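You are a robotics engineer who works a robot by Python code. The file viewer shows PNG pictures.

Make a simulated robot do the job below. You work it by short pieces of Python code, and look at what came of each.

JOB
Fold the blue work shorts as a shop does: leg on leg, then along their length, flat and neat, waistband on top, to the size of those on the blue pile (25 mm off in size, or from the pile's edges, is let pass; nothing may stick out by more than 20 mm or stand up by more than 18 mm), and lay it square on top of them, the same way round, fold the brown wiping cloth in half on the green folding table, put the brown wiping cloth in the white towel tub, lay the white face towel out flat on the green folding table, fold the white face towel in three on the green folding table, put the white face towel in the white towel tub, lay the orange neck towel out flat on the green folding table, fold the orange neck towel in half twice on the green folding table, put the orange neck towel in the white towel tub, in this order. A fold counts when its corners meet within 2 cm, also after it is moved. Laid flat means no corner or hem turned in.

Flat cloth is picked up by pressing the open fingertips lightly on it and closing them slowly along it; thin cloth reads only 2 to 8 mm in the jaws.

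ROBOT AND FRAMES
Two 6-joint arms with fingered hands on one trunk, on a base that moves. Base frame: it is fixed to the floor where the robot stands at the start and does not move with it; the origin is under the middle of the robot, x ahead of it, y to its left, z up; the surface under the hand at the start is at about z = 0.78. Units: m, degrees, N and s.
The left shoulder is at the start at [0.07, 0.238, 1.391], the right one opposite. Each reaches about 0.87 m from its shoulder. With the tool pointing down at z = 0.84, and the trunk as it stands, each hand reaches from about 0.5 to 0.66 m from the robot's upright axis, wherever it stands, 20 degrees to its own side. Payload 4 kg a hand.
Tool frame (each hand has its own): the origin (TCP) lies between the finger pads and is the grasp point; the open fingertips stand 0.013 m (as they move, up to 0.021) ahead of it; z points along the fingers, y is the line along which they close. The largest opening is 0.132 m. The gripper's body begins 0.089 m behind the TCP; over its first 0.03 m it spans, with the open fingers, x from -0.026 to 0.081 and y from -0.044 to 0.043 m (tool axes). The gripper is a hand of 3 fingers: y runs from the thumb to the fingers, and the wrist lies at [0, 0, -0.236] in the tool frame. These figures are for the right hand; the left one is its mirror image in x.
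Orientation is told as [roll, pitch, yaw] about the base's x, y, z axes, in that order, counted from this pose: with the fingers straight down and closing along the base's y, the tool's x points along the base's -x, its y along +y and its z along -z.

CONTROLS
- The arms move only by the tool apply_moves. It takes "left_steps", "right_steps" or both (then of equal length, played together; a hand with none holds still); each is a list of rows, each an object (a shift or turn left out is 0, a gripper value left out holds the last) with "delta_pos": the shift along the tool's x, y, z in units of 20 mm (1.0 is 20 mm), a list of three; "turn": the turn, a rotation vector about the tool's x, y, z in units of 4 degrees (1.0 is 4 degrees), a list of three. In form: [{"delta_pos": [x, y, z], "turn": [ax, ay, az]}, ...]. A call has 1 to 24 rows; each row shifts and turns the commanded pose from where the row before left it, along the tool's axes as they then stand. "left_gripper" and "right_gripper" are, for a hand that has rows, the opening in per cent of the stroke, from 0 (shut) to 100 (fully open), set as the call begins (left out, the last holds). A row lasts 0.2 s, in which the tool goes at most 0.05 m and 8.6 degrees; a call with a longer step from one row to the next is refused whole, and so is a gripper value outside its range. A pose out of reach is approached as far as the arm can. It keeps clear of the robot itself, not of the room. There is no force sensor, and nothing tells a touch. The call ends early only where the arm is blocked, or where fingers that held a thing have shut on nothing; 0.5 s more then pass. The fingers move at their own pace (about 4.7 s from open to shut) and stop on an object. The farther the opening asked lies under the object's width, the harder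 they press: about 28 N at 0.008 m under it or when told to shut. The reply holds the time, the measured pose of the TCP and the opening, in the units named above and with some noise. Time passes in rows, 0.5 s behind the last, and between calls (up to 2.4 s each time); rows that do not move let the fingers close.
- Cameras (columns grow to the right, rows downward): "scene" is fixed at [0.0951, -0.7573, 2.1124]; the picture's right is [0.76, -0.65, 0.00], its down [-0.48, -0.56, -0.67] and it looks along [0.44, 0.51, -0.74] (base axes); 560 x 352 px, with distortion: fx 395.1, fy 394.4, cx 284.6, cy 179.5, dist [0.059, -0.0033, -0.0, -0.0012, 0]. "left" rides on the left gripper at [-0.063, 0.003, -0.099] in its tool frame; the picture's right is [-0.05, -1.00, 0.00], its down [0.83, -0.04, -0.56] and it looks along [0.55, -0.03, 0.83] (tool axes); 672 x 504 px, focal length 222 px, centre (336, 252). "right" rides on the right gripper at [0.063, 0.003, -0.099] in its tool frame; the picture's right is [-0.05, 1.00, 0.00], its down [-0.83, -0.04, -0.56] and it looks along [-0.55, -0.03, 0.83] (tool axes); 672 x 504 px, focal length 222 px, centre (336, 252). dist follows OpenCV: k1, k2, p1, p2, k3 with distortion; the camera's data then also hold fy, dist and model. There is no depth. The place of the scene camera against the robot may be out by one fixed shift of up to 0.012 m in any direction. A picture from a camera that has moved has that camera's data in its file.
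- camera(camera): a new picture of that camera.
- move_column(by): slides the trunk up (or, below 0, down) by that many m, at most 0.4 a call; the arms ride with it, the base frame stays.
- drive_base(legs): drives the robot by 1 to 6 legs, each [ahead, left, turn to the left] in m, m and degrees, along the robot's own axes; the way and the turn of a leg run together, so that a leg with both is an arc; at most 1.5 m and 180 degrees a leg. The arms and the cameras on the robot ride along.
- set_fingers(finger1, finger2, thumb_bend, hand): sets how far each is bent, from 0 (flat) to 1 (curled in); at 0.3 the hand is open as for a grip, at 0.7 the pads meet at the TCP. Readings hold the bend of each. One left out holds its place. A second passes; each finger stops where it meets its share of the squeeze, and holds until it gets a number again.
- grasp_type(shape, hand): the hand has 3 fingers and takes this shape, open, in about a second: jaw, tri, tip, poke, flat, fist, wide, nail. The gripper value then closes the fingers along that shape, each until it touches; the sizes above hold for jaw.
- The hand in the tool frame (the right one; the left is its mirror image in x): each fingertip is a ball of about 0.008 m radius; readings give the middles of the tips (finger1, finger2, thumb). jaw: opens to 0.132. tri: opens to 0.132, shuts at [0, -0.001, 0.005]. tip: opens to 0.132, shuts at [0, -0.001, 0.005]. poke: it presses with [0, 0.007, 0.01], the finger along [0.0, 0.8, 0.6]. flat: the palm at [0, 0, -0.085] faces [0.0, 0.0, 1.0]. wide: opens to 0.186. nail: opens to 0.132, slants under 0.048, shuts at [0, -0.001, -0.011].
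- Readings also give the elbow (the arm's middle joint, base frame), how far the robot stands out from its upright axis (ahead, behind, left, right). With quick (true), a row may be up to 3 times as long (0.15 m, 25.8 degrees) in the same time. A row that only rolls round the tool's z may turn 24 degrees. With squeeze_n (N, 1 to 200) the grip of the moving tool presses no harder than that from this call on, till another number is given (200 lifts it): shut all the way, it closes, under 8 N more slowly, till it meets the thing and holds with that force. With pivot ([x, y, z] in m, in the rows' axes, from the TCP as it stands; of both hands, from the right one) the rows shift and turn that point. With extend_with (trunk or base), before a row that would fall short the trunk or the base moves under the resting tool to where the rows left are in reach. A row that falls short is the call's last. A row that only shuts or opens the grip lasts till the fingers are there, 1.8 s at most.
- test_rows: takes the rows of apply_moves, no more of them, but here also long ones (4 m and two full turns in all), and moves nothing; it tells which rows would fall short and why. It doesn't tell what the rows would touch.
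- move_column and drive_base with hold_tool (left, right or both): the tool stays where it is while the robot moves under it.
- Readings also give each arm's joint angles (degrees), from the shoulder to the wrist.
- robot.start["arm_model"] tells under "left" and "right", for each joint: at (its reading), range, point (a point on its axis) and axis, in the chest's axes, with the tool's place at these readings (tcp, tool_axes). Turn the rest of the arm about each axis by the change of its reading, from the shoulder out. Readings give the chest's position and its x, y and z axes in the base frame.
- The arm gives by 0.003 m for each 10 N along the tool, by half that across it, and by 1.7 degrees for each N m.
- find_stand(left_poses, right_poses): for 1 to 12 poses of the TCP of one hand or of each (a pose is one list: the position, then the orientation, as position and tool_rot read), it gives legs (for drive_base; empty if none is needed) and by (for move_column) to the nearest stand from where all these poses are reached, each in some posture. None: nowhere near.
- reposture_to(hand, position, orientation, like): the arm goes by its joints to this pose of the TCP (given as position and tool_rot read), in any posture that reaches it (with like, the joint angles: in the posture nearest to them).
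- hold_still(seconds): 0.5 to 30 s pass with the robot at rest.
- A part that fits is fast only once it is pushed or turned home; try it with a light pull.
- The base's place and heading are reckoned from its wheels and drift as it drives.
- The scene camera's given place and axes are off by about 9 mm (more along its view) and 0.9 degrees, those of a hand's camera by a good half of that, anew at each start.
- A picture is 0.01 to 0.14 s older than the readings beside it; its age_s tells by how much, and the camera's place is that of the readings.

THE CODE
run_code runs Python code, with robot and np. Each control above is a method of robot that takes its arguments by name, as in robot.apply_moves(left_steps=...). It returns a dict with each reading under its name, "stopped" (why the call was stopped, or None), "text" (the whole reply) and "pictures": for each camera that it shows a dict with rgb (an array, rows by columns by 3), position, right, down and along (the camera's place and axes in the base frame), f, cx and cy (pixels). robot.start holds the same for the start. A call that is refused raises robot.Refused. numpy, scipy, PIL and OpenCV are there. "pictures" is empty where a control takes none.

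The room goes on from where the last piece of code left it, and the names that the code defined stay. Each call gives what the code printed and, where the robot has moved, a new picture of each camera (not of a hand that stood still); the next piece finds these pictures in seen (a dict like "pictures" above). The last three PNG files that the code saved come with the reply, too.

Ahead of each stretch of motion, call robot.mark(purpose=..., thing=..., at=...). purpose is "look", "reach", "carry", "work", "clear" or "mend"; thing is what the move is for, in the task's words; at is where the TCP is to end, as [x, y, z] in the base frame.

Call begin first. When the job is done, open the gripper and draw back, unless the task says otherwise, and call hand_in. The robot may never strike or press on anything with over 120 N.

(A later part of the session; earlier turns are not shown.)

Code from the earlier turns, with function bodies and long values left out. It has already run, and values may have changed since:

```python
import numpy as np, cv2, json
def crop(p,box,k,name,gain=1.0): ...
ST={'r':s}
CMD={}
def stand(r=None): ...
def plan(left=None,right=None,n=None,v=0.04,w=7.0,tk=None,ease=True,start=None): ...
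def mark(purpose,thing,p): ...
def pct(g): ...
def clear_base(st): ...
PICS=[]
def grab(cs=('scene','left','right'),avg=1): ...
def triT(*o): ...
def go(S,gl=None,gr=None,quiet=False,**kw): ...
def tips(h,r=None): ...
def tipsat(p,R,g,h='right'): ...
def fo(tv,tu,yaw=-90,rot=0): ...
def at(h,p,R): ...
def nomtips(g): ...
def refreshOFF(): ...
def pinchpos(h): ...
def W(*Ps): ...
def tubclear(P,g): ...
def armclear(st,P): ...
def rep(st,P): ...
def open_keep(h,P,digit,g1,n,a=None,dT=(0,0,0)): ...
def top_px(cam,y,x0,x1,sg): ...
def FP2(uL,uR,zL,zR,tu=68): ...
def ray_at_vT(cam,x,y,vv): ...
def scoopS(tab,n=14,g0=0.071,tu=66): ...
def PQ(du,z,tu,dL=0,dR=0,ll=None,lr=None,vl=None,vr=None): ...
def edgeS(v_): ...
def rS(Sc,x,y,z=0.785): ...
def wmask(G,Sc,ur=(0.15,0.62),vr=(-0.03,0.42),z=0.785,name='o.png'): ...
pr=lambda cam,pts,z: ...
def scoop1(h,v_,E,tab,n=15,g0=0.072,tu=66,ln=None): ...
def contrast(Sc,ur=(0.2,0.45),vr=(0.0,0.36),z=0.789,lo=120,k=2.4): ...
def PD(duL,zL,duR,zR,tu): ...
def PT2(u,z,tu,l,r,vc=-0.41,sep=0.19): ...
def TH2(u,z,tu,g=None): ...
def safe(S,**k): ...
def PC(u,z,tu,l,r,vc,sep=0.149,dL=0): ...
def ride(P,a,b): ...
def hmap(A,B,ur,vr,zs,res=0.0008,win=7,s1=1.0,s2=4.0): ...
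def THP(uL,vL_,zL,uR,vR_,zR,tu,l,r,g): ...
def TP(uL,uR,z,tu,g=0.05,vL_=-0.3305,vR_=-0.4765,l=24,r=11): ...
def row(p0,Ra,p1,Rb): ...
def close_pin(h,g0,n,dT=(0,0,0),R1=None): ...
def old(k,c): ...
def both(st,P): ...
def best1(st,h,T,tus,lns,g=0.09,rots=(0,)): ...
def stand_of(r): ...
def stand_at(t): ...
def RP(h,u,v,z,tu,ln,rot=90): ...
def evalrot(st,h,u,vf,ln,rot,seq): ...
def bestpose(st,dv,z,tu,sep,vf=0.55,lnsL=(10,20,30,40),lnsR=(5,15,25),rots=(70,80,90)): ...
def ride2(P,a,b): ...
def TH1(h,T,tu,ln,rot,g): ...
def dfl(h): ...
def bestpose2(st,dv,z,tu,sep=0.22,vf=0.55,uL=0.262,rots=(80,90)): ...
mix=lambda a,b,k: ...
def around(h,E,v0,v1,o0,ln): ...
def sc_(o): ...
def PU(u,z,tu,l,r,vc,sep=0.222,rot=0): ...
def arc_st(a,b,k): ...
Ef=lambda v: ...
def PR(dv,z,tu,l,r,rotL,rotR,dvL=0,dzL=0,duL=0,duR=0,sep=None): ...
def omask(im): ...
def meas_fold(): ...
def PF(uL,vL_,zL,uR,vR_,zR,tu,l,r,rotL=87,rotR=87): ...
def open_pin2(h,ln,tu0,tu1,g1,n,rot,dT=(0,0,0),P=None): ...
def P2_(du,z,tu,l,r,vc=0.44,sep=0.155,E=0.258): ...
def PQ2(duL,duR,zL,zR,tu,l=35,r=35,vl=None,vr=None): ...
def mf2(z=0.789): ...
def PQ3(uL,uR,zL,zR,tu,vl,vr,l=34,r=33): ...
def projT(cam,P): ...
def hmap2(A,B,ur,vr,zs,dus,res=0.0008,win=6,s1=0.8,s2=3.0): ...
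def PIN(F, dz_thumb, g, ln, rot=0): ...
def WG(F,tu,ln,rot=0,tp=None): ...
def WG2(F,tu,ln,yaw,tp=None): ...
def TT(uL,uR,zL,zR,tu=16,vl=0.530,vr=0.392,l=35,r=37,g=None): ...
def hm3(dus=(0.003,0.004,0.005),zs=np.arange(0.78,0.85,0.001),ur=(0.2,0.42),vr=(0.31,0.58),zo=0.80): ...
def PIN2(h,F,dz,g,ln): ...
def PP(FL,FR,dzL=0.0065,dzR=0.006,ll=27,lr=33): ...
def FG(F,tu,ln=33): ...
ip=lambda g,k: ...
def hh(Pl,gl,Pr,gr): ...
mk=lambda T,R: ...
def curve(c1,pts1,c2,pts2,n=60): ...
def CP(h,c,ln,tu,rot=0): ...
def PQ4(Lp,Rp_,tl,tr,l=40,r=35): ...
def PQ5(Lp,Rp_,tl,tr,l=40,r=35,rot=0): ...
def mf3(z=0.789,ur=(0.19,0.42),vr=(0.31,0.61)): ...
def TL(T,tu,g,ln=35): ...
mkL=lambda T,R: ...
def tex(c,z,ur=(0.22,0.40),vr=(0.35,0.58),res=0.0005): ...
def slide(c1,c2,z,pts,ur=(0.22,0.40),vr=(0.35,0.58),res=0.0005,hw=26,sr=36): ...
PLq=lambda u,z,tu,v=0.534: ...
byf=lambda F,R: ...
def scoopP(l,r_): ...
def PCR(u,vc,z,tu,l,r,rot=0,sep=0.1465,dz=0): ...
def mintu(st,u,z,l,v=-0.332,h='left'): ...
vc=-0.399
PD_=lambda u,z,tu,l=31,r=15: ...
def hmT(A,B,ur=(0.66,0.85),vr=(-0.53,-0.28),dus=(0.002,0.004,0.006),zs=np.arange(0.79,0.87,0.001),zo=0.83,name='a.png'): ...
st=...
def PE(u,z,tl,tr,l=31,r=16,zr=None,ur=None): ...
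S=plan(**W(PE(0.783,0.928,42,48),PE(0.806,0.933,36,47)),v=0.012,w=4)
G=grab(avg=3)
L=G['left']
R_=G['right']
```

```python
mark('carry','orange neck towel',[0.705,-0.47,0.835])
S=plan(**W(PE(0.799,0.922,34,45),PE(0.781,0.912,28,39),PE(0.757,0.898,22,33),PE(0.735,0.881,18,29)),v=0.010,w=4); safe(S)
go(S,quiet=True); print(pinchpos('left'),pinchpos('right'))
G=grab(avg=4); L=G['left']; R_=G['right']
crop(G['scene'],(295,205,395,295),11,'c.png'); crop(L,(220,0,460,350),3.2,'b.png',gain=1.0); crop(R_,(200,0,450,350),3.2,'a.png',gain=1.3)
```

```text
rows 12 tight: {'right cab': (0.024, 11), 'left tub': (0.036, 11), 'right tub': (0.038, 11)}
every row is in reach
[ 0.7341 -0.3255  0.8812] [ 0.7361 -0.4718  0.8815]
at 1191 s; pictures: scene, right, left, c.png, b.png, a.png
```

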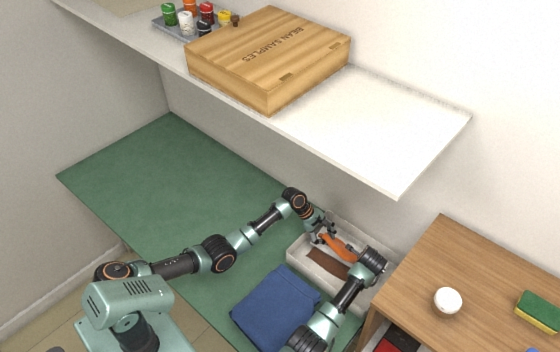

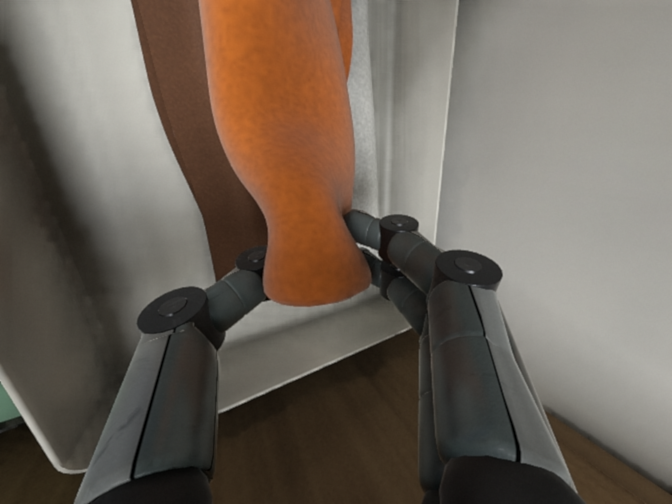

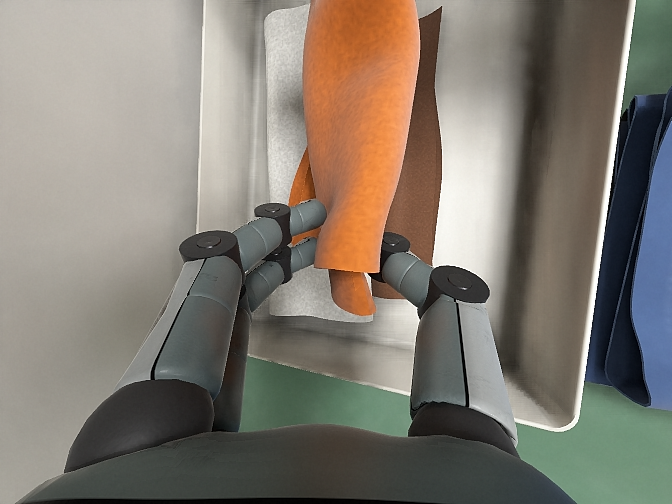

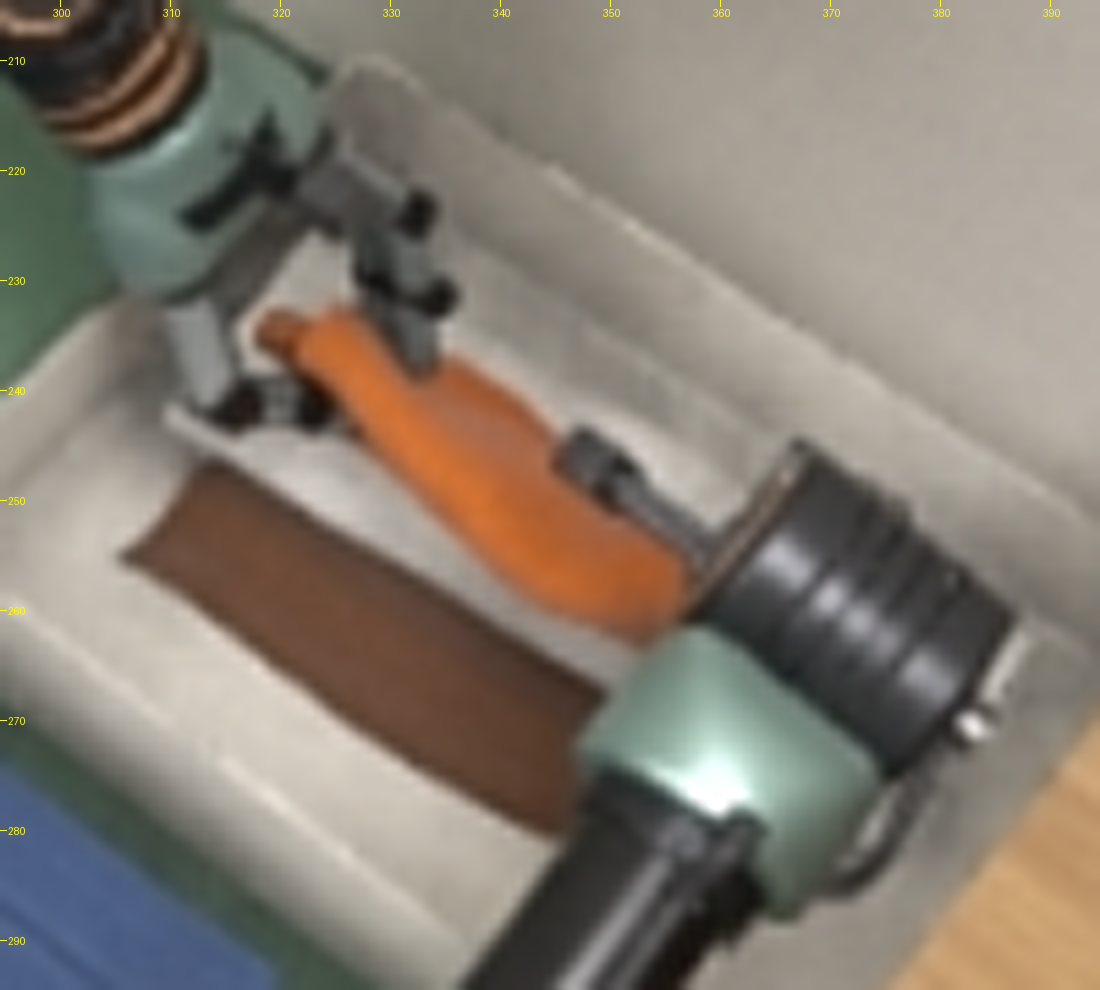

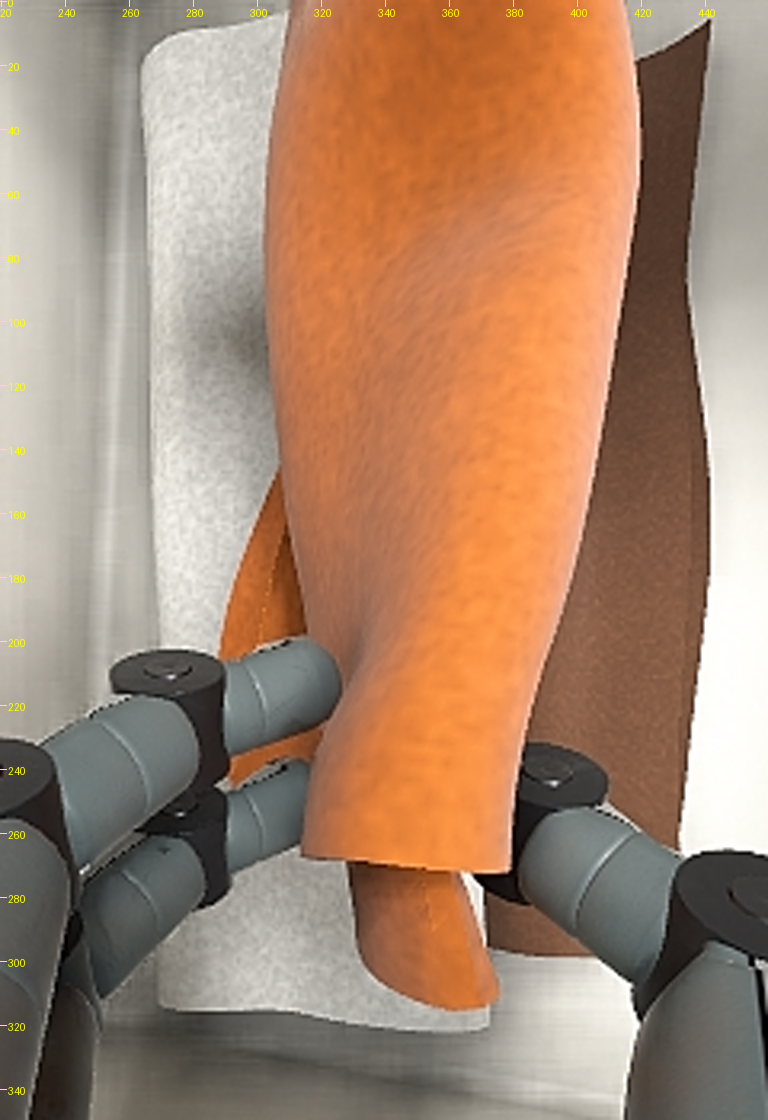

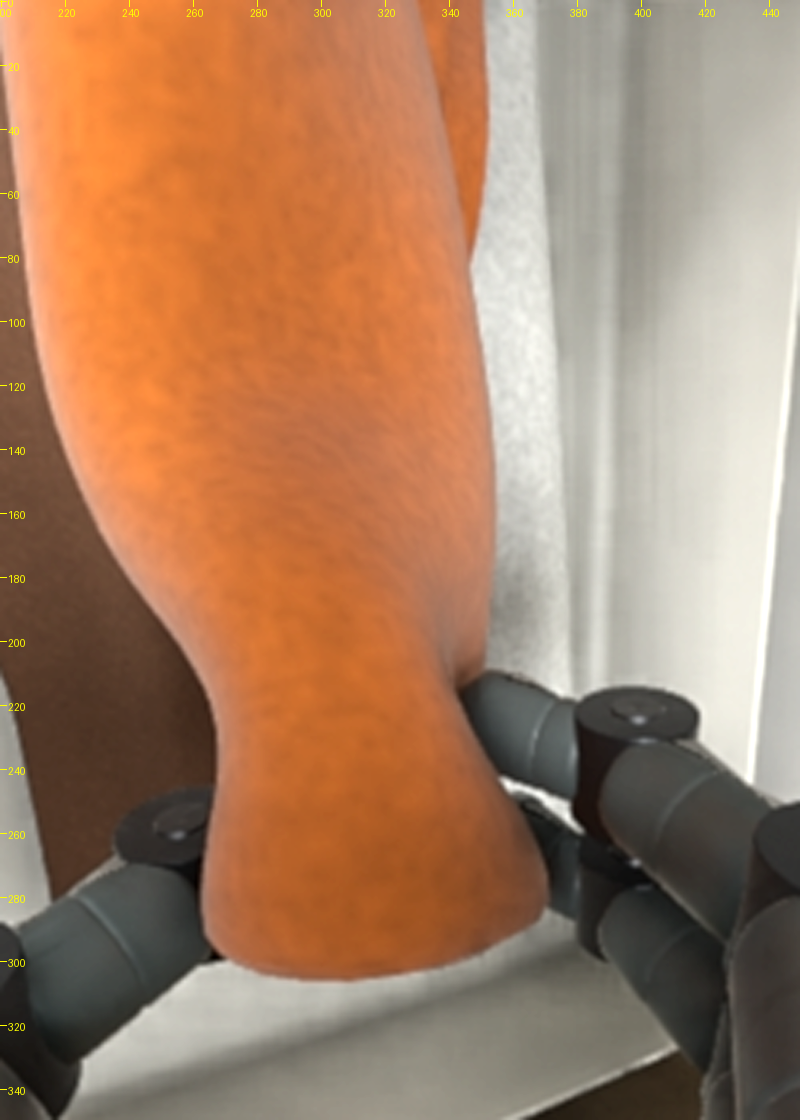

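```python
print(pr(L,[(289,205),(301,205),(306,150)],0.82))
Pf=PE(0.703,0.841,15,24,zr=0.838,ur=0.702)
print(tubclear(Pf,0.02),armclear(stand(),Pf))
S=plan(**W(PE(0.716,0.861,16,26),Pf),v=0.009,w=4); safe(S)
go(S,quiet=True); print(pinchpos('left'),pinchpos('right'))
G=grab(avg=6); L=G['left']; R_=G['right']
hmT(L,R_); crop(G['scene'],(295,210,395,300),11,'c.png'); crop(L,(200,0,440,350),3.2,'b.png',gain=1.0)
```

```text
[[0.797, -0.351], [0.786, -0.351], [0.783, -0.398]]
{'near': 0.025, 'left': 0.05, 'right': 0.067, 'far': 0.109, 'floor': 0.047} ('cab', 0.024)
rows 9 tight: {'left tub': (-0.003, 8), 'right cab': (0.024, 8), 'right tub': (-0.003, 8), 'right j2': (11.164, 8)}
every row is in reach
[ 0.7022 -0.3254  0.8412] [ 0.7024 -0.4718  0.8389]
0.002 0.088
0.004 0.14
0.006 0.108
v\u     680  690  700  710  720  730  740  750  760  770  780  790  800  810  820  830
-0.310    .    .    .    .    .    .    .    .    .    .    .    .    .    .    .    .
-0.330    .    .    .    .    .    .    .    .    .    .    .    .  793  791  793    .
-0.350    .    .    .  798  791    .    .  814  816    .  810  799  796    .    .    .
-0.370    .    .    .    .  832  832  829  831  834  833  814  805  799    .    .    .
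-0.390  864  801  848  848  848  839  835  841  830  830  818  816    .    .    .    .
-0.410  857  851  851  851  852  840  841  829  827  828  817    .    .    .    .    .
-0.430    .  823    .    .  852  832  826  825  826  809    .    .    .    .    .    .
-0.450    .    .    .    .  840  839  839  831  824  790    .    .    .    .    .    .
-0.470    .    .    .  811    .    .    .    .    .    .    .    .    .    .    .    .
-0.490    .    .    .    .    .  801  797    .    .    .    .    .    .    .    .    .
at 1194 s; pictures: scene, right, left, a.png, c.png, b.png
```

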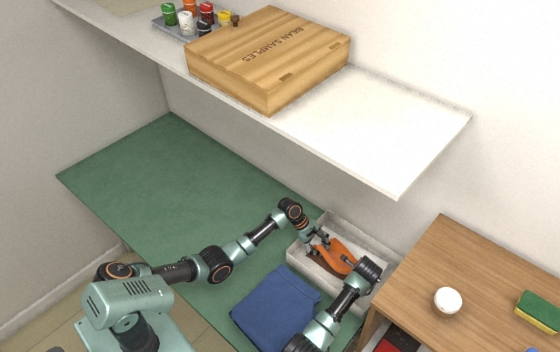

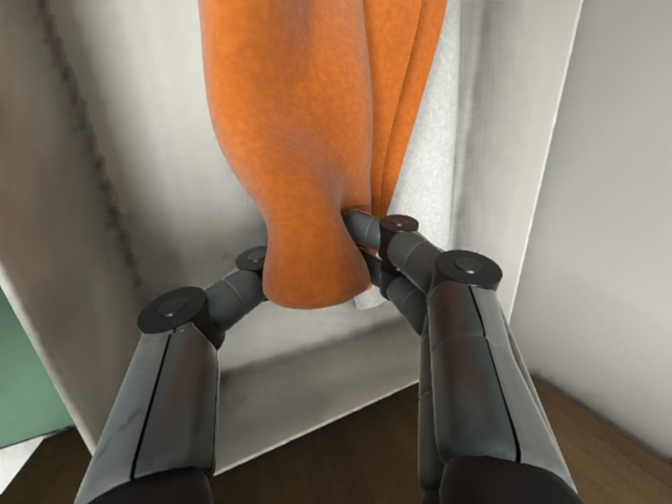

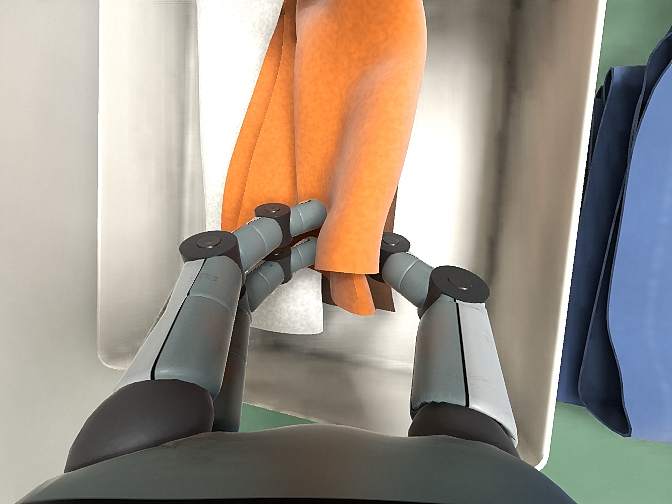

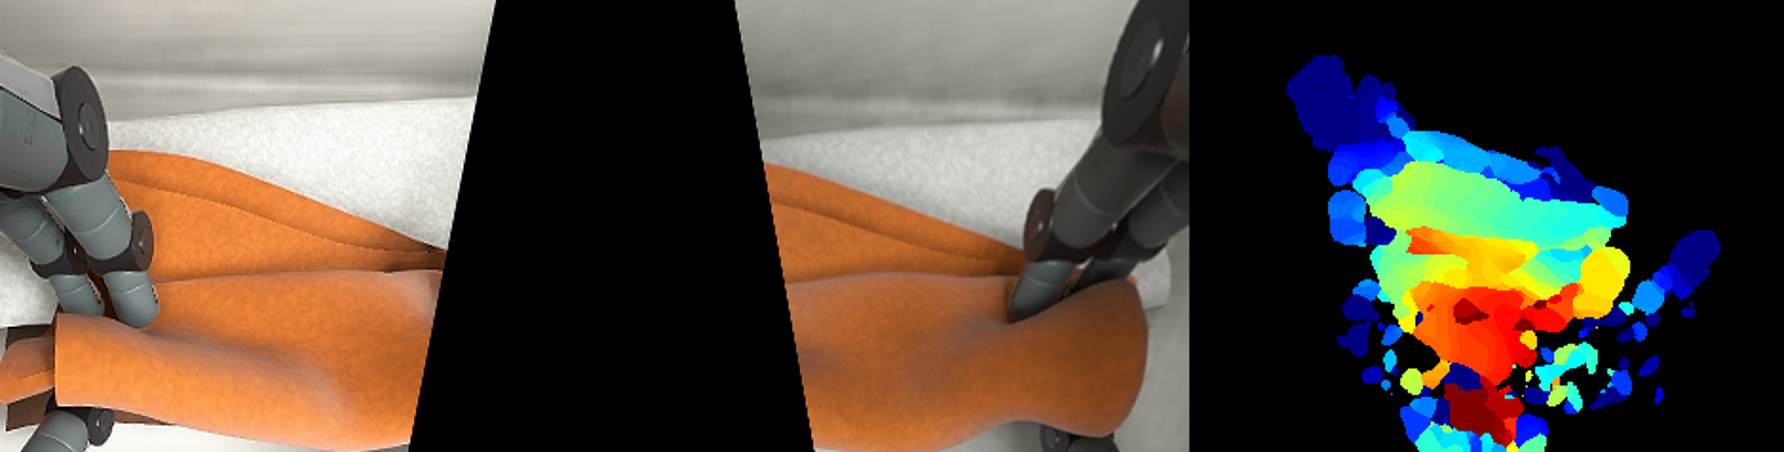

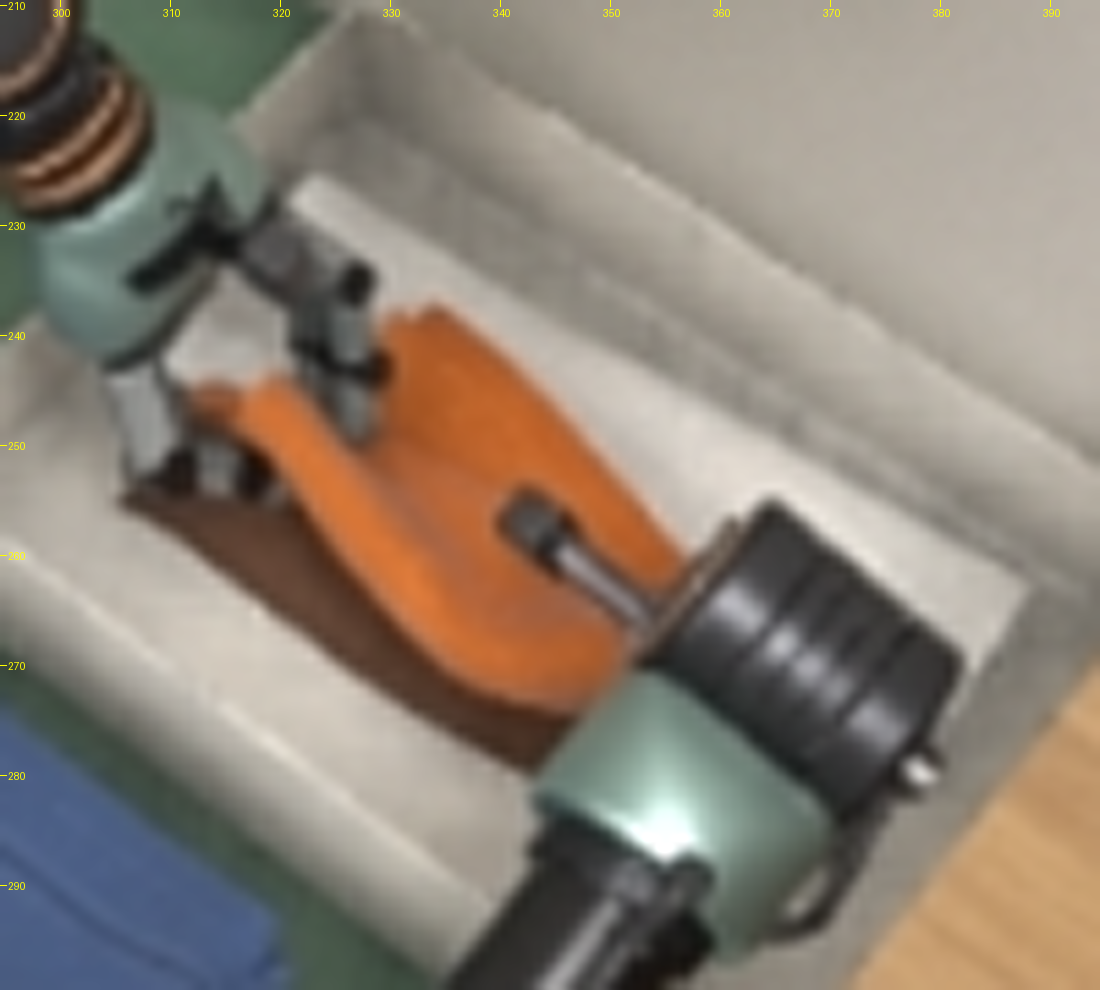

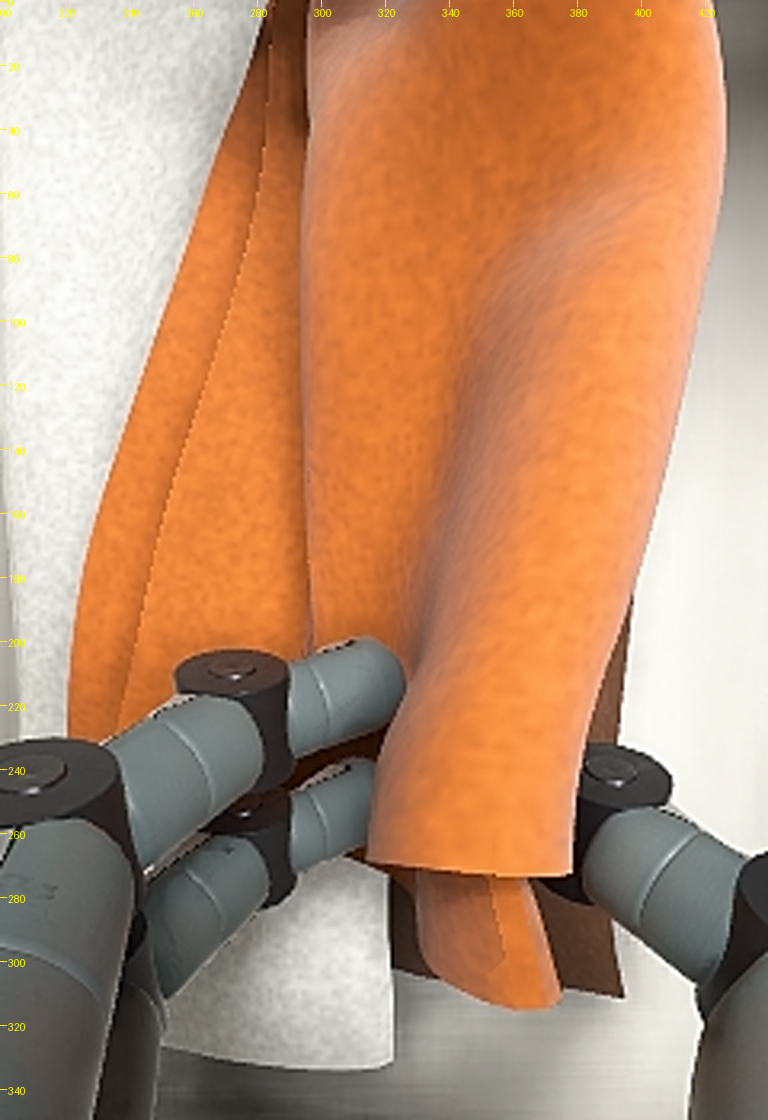

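```python
refreshOFF(); print(tips('right'),tips('left'))
Pr=at('right',[0.699,-0.472,0.824],fo(15,27))
S0=plan(right=[Pr],n=3)
g1=0.055; rows=open_keep('right',Pr,'thumb',g1,8)
p,R=rows[-1]; gl_=min(g1,0.0056*6.8); T0=p+R@nomtips(gl_)[2]; print(T0)
rows2=[]
for i,(du,dv,dz,tu,ln) in enumerate([(-0.003,-0.003,-0.001,26,14),(-0.009,-0.010,-0.002,24,12),(-0.017,-0.019,-0.002,22,10),(-0.023,-0.028,-0.001,20,8),(-0.026,-0.034,0.005,19,6),(-0.026,-0.036,0.020,19,5),(-0.022,-0.034,0.040,20,6)]):
    g=min(g1,0.0056*(7.8+i)); Ri=fo(ln,tu); rows2.append((T0+[du,dv,dz]-Ri@nomtips(g)[2],Ri))
for P in rows[-1:]+rows2: print(tubclear({'right':P},g1),armclear(stand(),{'right':P}),rep(stand(),{'right':P}))
```

```text
[[ 0.7165 -0.46    0.8488]
 [ 0.7218 -0.4832  0.8433]
 [ 0.6857 -0.4723  0.8317]] [[ 0.7136 -0.3356  0.85  ]
 [ 0.7178 -0.3158  0.8383]
 [ 0.6869 -0.3245  0.8377]]
[ 0.68267347 -0.47234975  0.81595367]
{'near': 0.016, 'left': 0.199, 'right': 0.061, 'far': 0.106, 'floor': 0.029} ('cab', 0.028) r:[53, -9, 49, 11, -77, -6] m10
{'near': 0.016, 'left': 0.2, 'right': 0.061, 'far': 0.105, 'floor': 0.029} ('cab', 0.029) r:[54, -9, 48, 10, -77, -5] m10
{'near': 0.014, 'left': 0.203, 'right': 0.058, 'far': 0.107, 'floor': 0.03} ('cab', 0.03) r:[55, -9, 47, 8, -79, -4] m10
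{'near': 0.01, 'left': 0.207, 'right': 0.05, 'far': 0.111, 'floor': 0.032} ('cab', 0.029) r:[56, -9, 46, 6, -81, -3] m10
{'near': 0.005, 'left': 0.212, 'right': 0.042, 'far': 0.116, 'floor': 0.033} ('cab', 0.028) r:[57, -9, 45, 4, -83, -2] m10
{'near': 0.004, 'left': 0.215, 'right': 0.038, 'far': 0.118, 'floor': 0.039} ('cab', 0.031) r:[57, -9, 46, 1, -84, -2] m10
{'near': 0.014, 'left': 0.221, 'right': 0.039, 'far': 0.12, 'floor': 0.054} ('cab', 0.033) r:[58, -9, 47, 0, -87, -1] m10
{'near': 0.031, 'left': 0.23, 'right': 0.051, 'far': 0.121, 'floor': 0.074} ('cab', 0.031) r:[59, -9, 49, 1, -88, -1] m10
at 1194 s; pictures: none, as the robot has not moved
```

```python
rows2=[]
for i,(du,dv,dz,tu,ln) in enumerate([(-0.003,-0.003,-0.002,26,14),(-0.008,-0.010,-0.004,24,12),(-0.014,-0.020,-0.005,22,10),(-0.018,-0.030,-0.004,20,8),(-0.019,-0.039,0.002,19,6),(-0.019,-0.043,0.018,19,4),(-0.015,-0.040,0.040,20,5)]):
    g=min(g1,0.0056*(7.8+i)); Ri=fo(ln,tu); rows2.append((T0+[du,dv,dz]-Ri@nomtips(g)[2],Ri))
print([min(tubclear({'right':P},g1).values()) for P in rows2],[armclear(stand(),{'right':P})[1] for P in rows2])
S={'right':rows+rows2}; safe({'right':S0['right']+S['right']})
go(S0,quiet=True)
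mark('clear','orange neck towel',rows2[-1][0])
go(S,gr=pct(g1),squeeze_n=200,quiet=True); dfl('right'); dfl('left')
G=grab(avg=6); L=G['left']; R_=G['right']
crop(G['scene'],(295,210,395,300),11,'c.png'); crop(L,(200,0,440,350),3.2,'b.png',gain=1.0)
```

```text
[0.016, 0.015, 0.013, 0.01, 0.01, 0.017, 0.035] [0.029, 0.03, 0.028, 0.026, 0.026, 0.03, 0.029]
rows 18 tight: {'right j2': (9.594, 2), 'right cab': (0.025, 0), 'right tub': (-0.018, 2)}
every row is in reach
right dp [ 0.1 -0.1 -0. ] tips [[0.7345, -0.4997, 0.8809], [0.7359, -0.5243, 0.8781], [0.6664, -0.5127, 0.8556]] bend [0.53, 0.53, 0.53] thumb tool [-0.0003, -0.0374, 0.0038]
left dp [-0.8  0.3  0.2] tips [[0.7136, -0.3356, 0.85], [0.7178, -0.3158, 0.8383], [0.6869, -0.3245, 0.8377]] bend [0.69, 0.68, 0.64] thumb tool [0.0, -0.0191, 0.0033]
at 1202 s; pictures: scene, right, c.png, b.png
```

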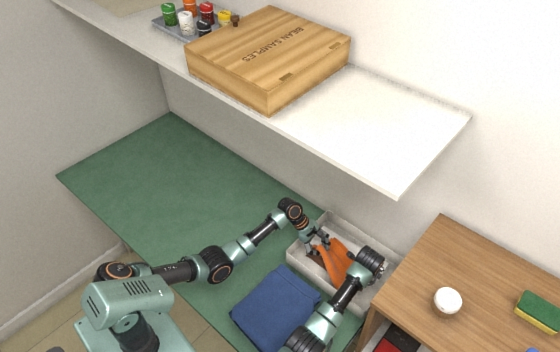

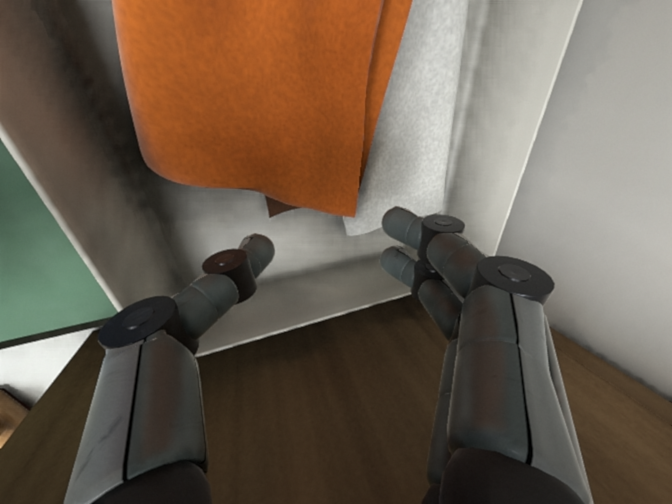

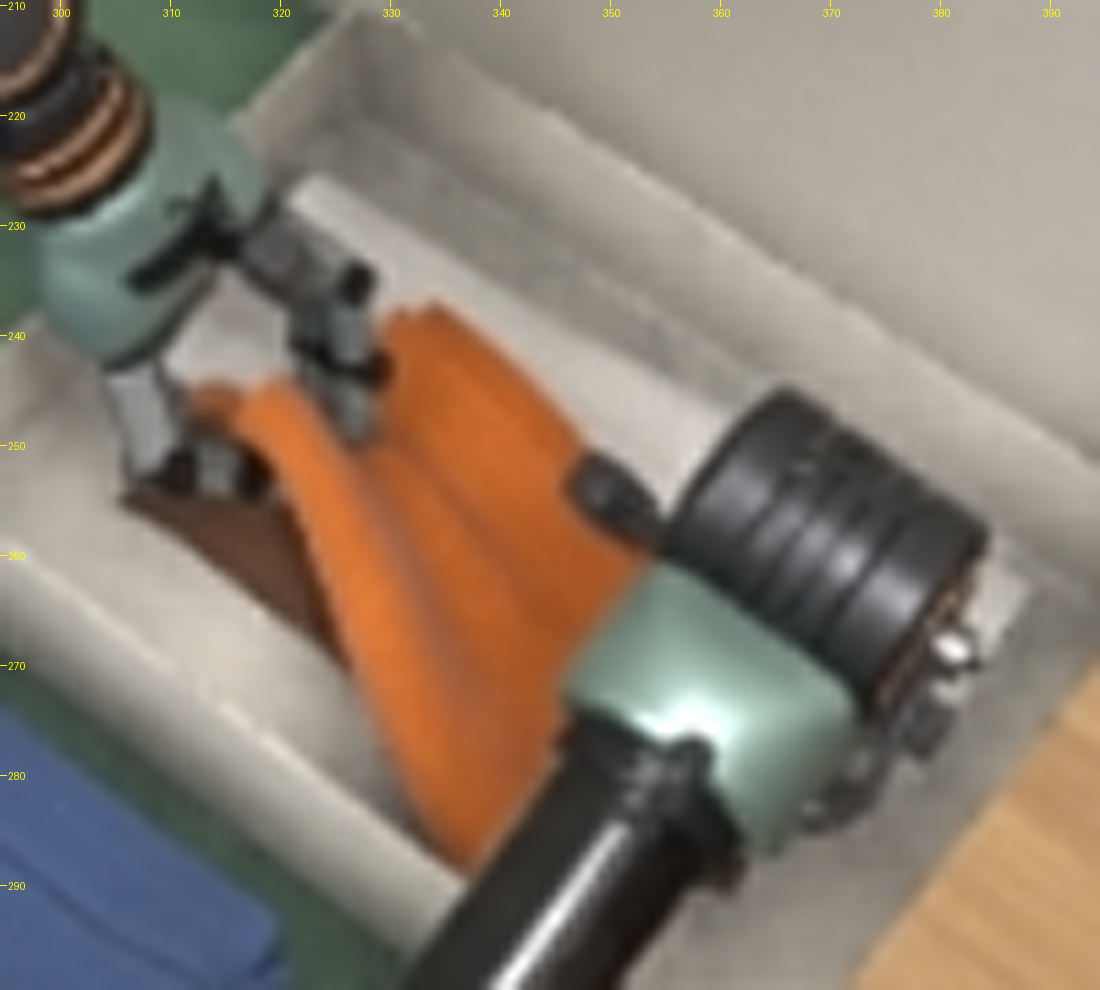

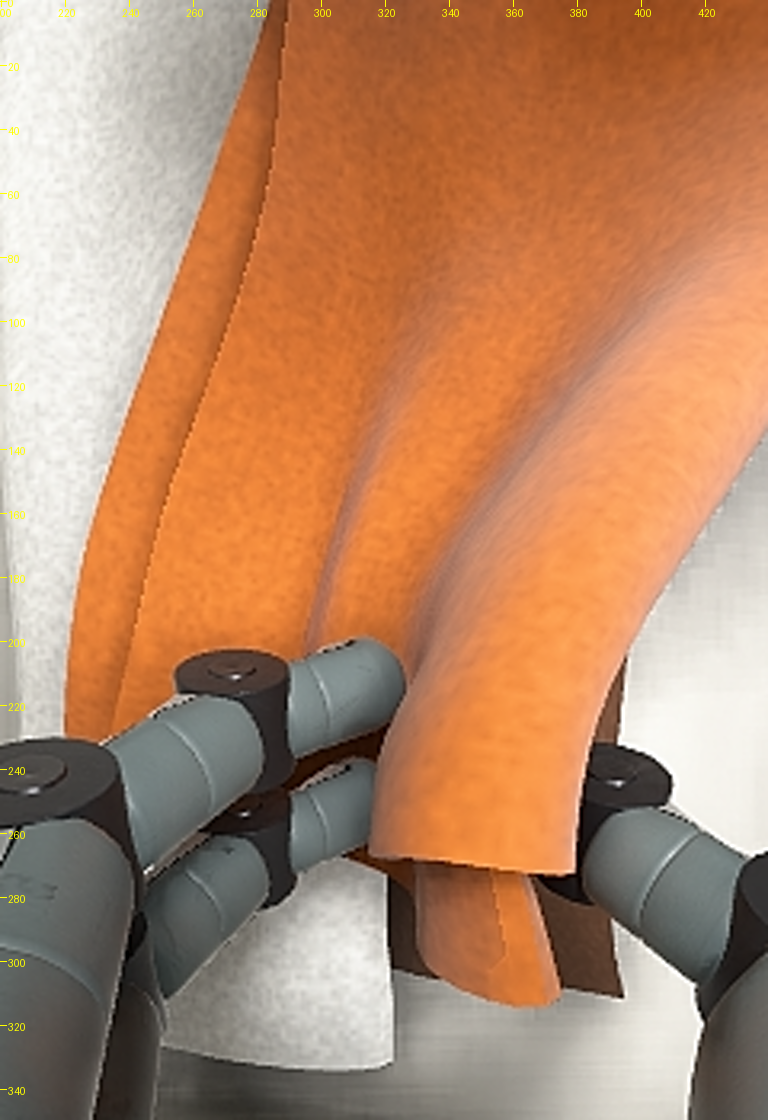

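```python
print('right far corner',pr(R_,[(354,216)],0.825),'crease right end',pr(R_,[(155,175)],0.80),'crease',pr(R_,[(113,2),(125,100)],0.805))
PLend=at('left',[0.70,-0.3255,0.832],fo(-33,6))
for u,v,z,ln,tu in[(0.74,-0.43,0.885,25,30),(0.74,-0.42,0.885,28,30),(0.75,-0.425,0.89,27,32)]:
    P=(np.array([u,v,z]),fo(ln,tu)); print(hh(CMD['left'],0.015,P,0.055),hh(PLend,0.06,P,0.055),armclear(stand(),{'right':P}),both(stand(),{'left':PLend,'right':P}),rep(stand(),{'right':P}),tipsat(*P,0.055).round(3).tolist())
```

```text
right far corner [[0.733, -0.514]] crease right end [[0.615, -0.475]] crease [[0.629, -0.403], [0.618, -0.438]]
0.058 0.065 ('cab', 0.032) (6.6, 'ltub', -0.012) r:[65, -9, 33, 23, -70, -10] m12 [[0.77, -0.417, 0.903], [0.775, -0.439, 0.894], [0.711, -0.428, 0.864]]
0.055 0.061 ('cab', 0.031) (6.6, 'ltub', -0.012) r:[66, -9, 29, 27, -69, -12] m12 [[0.77, -0.407, 0.904], [0.775, -0.428, 0.894], [0.711, -0.418, 0.864]]
0.059 0.064 ('cab', 0.03) (6.6, 'ltub', -0.012) r:[68, -8, 27, 27, -66, -13] m12 [[0.779, -0.412, 0.909], [0.785, -0.433, 0.9], [0.721, -0.423, 0.868]]
at 1202 s; pictures: none, as the robot has not moved
```

```python
Pv=(np.array([0.745,-0.422,0.888]),fo(28,32))
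S=plan(right=[(np.array([0.715,-0.49,0.888]),fo(11,24)),Pv],v=0.018,w=5); safe(S)
mark('look','orange neck towel',Pv[0])
go(S,quiet=True)
G=grab(avg=6); L=G['left']; R_=G['right']
hmT(L,R_,ur=(0.60,0.85),vr=(-0.53,-0.27),dus=(0.003,0.004,0.005),zo=0.825); crop(R_,(280,0,480,160),5.5,'b.png',gain=1.3)
```

```text
rows 8 tight: {'right j2': (11.776, 0), 'right cab': (0.025, 3), 'right tub': (0.034, 0)}
every row is in reach
0.003 0.145
0.004 0.149
0.005 0.105
v\u     620  630  640  650  660  670  680  690  700  710  720  730  740  750  760  770  780  790  800  810  820  830
-0.300    .    .    .    .    .    .    .    .    .    .    .    .    .    .    .    .    .    .    .    .    .    .
-0.320    .    .    .    .    .    .  861    .  852  847  790    .    .    .    .    .    .    .    .    .    .    .
-0.340    .    .    .    .    .  862    .    .  855  849    .  854  860  857  839  835  833  806  803    .    .    .
-0.360    .    .    .    .    .  861    .    .  844  839  833  828  827  833  836  834  835  803    .    .    .    .
-0.380    .    .    .    .    .    .    .  844  826  828  832  823  826  833  834  832  808    .    .    .    .    .
-0.400    .    .    .    .    .  840    .  820  821  824  866  822  829  831  830  830    .    .    .    .    .    .
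-0.420    .    .    .    .    .  822  817  866  869    .    .    .  830  828  827    .    .    .    .    .    .    .
-0.440  810  823  824  822  841  843  814    .    .    .    .    .  827    .    .    .    .    .    .    .    .    .
-0.460  806  807    .    .    .    .    .    .    .  829    .    .  797    .    .    .    .    .    .    .    .    .
-0.480  792    .    .    .    .    .    .    .    .    .  792    .    .    .    .    .    .    .    .    .    .    .
-0.500    .    .    .    .    .    .    .    .    .    .    .    .    .    .    .    .    .    .    .    .    .    .
at 1204 s; pictures: scene, right, a.png, b.png
```

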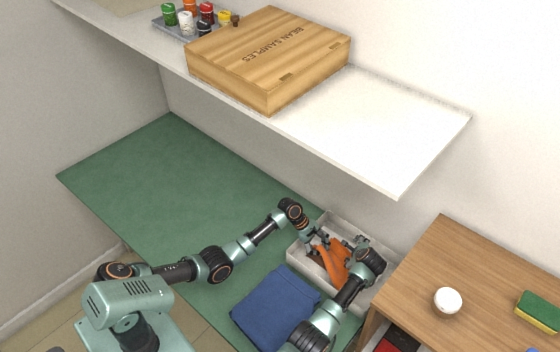

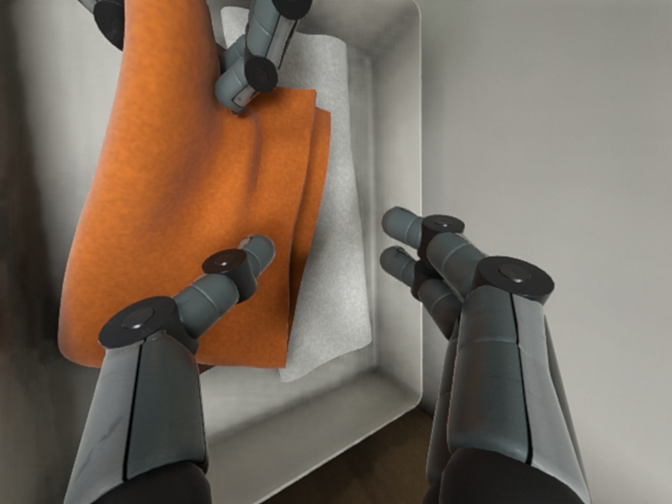

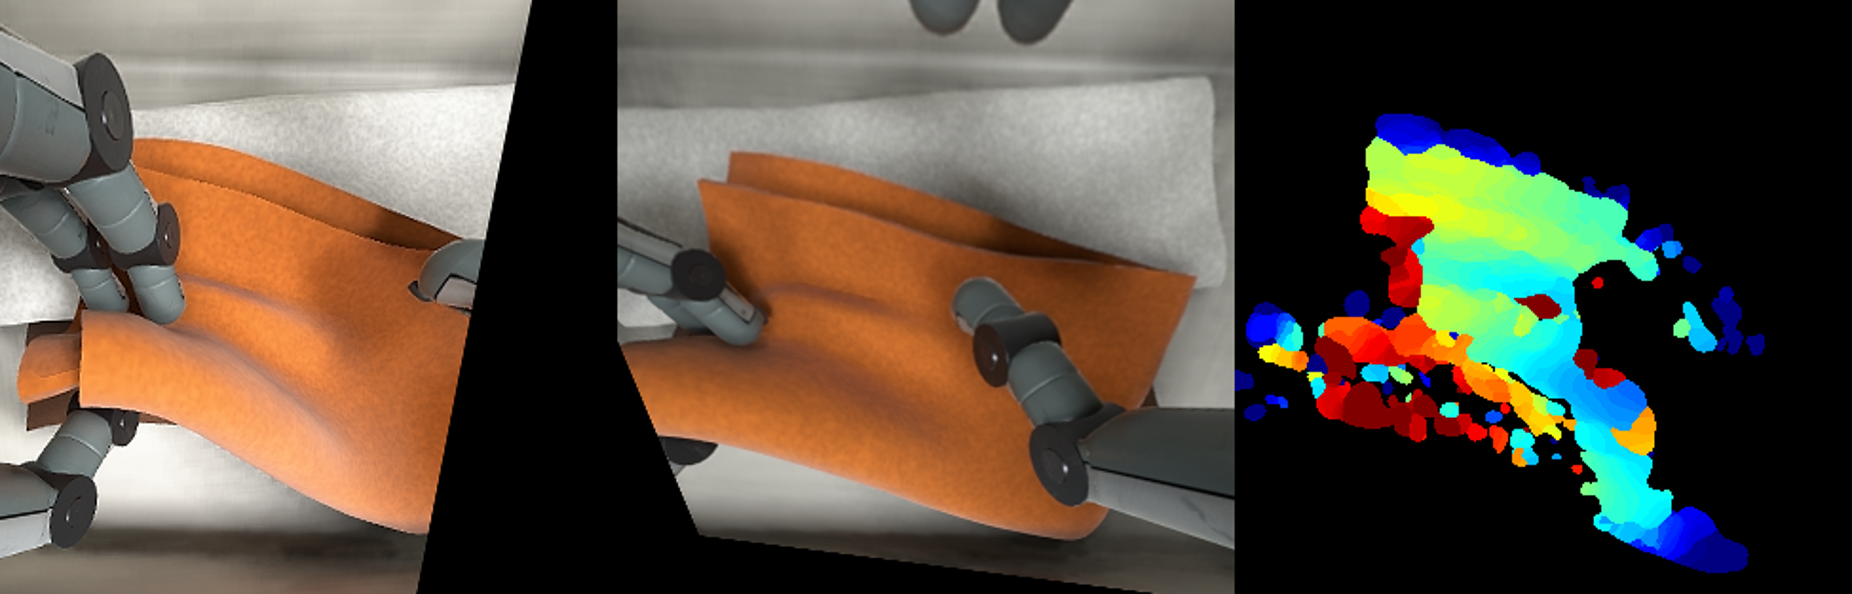

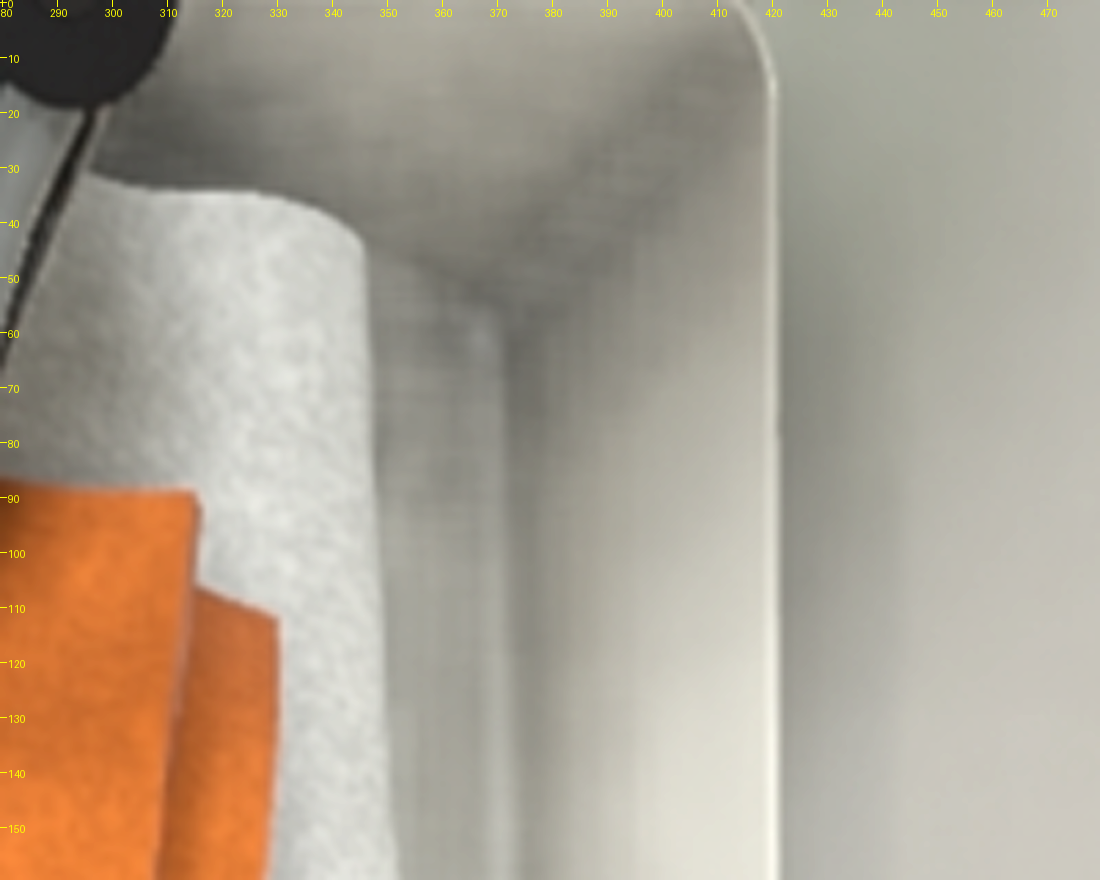

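```python
for z in(0.82,0.83,0.84,0.85): print(z,'D',pr(R_,[(316,89),(309,140)],z),'C',pr(R_,[(330.5,112),(329,150)],z),'| L: D',pr(L,[(236,226),(246,168)],z),'C',pr(L,[(220,226),(226,168)],z))
Rprev=old(len(PICS)-2,'right')
print('right far corner',triT((Rprev,354,216),(R_,285,367)),'white near right',triT((Rprev,346,235),(R_,283,381)))
crop(G['scene'],(315,225,355,260),24,'c.png')
```

```text
0.82 D [[0.778, -0.3], [0.769, -0.34]] C [[0.79, -0.314], [0.786, -0.345]] | L: D [[0.783, -0.329], [0.775, -0.37]] C [[0.796, -0.329], [0.792, -0.371]]
0.83 D [[0.773, -0.306], [0.764, -0.344]] C [[0.784, -0.32], [0.781, -0.349]] | L: D [[0.775, -0.329], [0.768, -0.367]] C [[0.788, -0.328], [0.784, -0.367]]
0.84 D [[0.767, -0.313], [0.76, -0.348]] C [[0.778, -0.326], [0.775, -0.353]] | L: D [[0.767, -0.328], [0.761, -0.364]] C [[0.779, -0.328], [0.775, -0.364]]
0.85 D [[0.762, -0.32], [0.755, -0.352]] C [[0.772, -0.332], [0.769, -0.357]] | L: D [[0.76, -0.328], [0.754, -0.36]] C [[0.77, -0.327], [0.767, -0.36]]
right far corner (array([ 0.7349, -0.5159,  0.821 ]), array([0.0001, 0.0001])) white near right (array([ 0.7375, -0.5423,  0.7974]), array([0.0007, 0.0007]))
at 1204 s; pictures: c.png
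```

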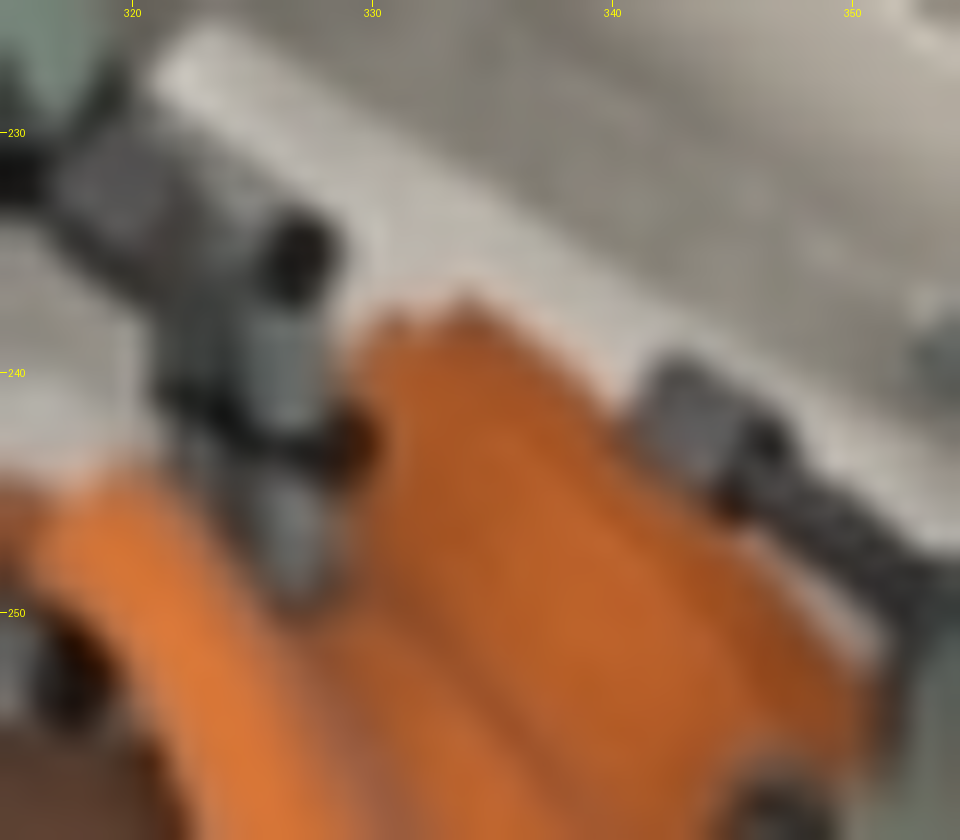

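```python
refreshOFF(); a=np.array(ST['r']['left_fingertips'])
for tu,ln,rot,z in((8,31,-14,0.833),(6,33,-14,0.832),(5,33,-14,0.831)):
    P=at('left',[0.698,-0.3255,z],fo(-ln,tu,rot=rot)); p,R=P
    f2=[(p+R@np.array([a[1][0],y,0.0045])).round(4).tolist() for y in(0.011,0.035,0.056,0.066)]
    print(tu,ln,rep(stand(),{'left':P}),f2,'thumb',(p+R@a[2]).round(3),(p+R@np.array([0,-0.045,0.004])).round(3))
    print('   ',tubclear({'left':P},0.075),tubclear({'left':P},0.10),hh(P,0.06,CMD['right'],0.055),both(stand(),{'left':P,'right':CMD['right']}))
```

```text
8 31 l:X [[0.7159, -0.32, 0.8289], [0.739, -0.3257, 0.8323], [0.7592, -0.3308, 0.8352], [0.7688, -0.3331, 0.8366]] thumb [ 0.684 -0.321  0.832] [ 0.659 -0.316  0.827]
    {'near': 0.031, 'left': 0.039, 'right': 0.219, 'far': 0.088, 'floor': 0.045} {'near': 0.027, 'left': 0.038, 'right': 0.216, 'far': 0.082, 'floor': 0.044} 0.061 None
6 33 l:X [[0.7158, -0.3202, 0.827], [0.7389, -0.3259, 0.8295], [0.7592, -0.331, 0.8317], [0.7689, -0.3334, 0.8328]] thumb [ 0.684 -0.321  0.831] [ 0.659 -0.316  0.828]
    {'near': 0.032, 'left': 0.038, 'right': 0.219, 'far': 0.085, 'floor': 0.046} {'near': 0.029, 'left': 0.037, 'right': 0.217, 'far': 0.081, 'floor': 0.045} 0.065 None
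5 33 l:X [[0.7157, -0.3201, 0.8258], [0.7389, -0.3259, 0.8278], [0.7592, -0.331, 0.8297], [0.7689, -0.3334, 0.8306]] thumb [ 0.684 -0.321  0.83 ] [ 0.659 -0.316  0.827]
    {'near': 0.033, 'left': 0.038, 'right': 0.219, 'far': 0.084, 'floor': 0.045} {'near': 0.029, 'left': 0.037, 'right': 0.217, 'far': 0.08, 'floor': 0.045} 0.065 None
at 1204 s; pictures: none, as the robot has not moved
```

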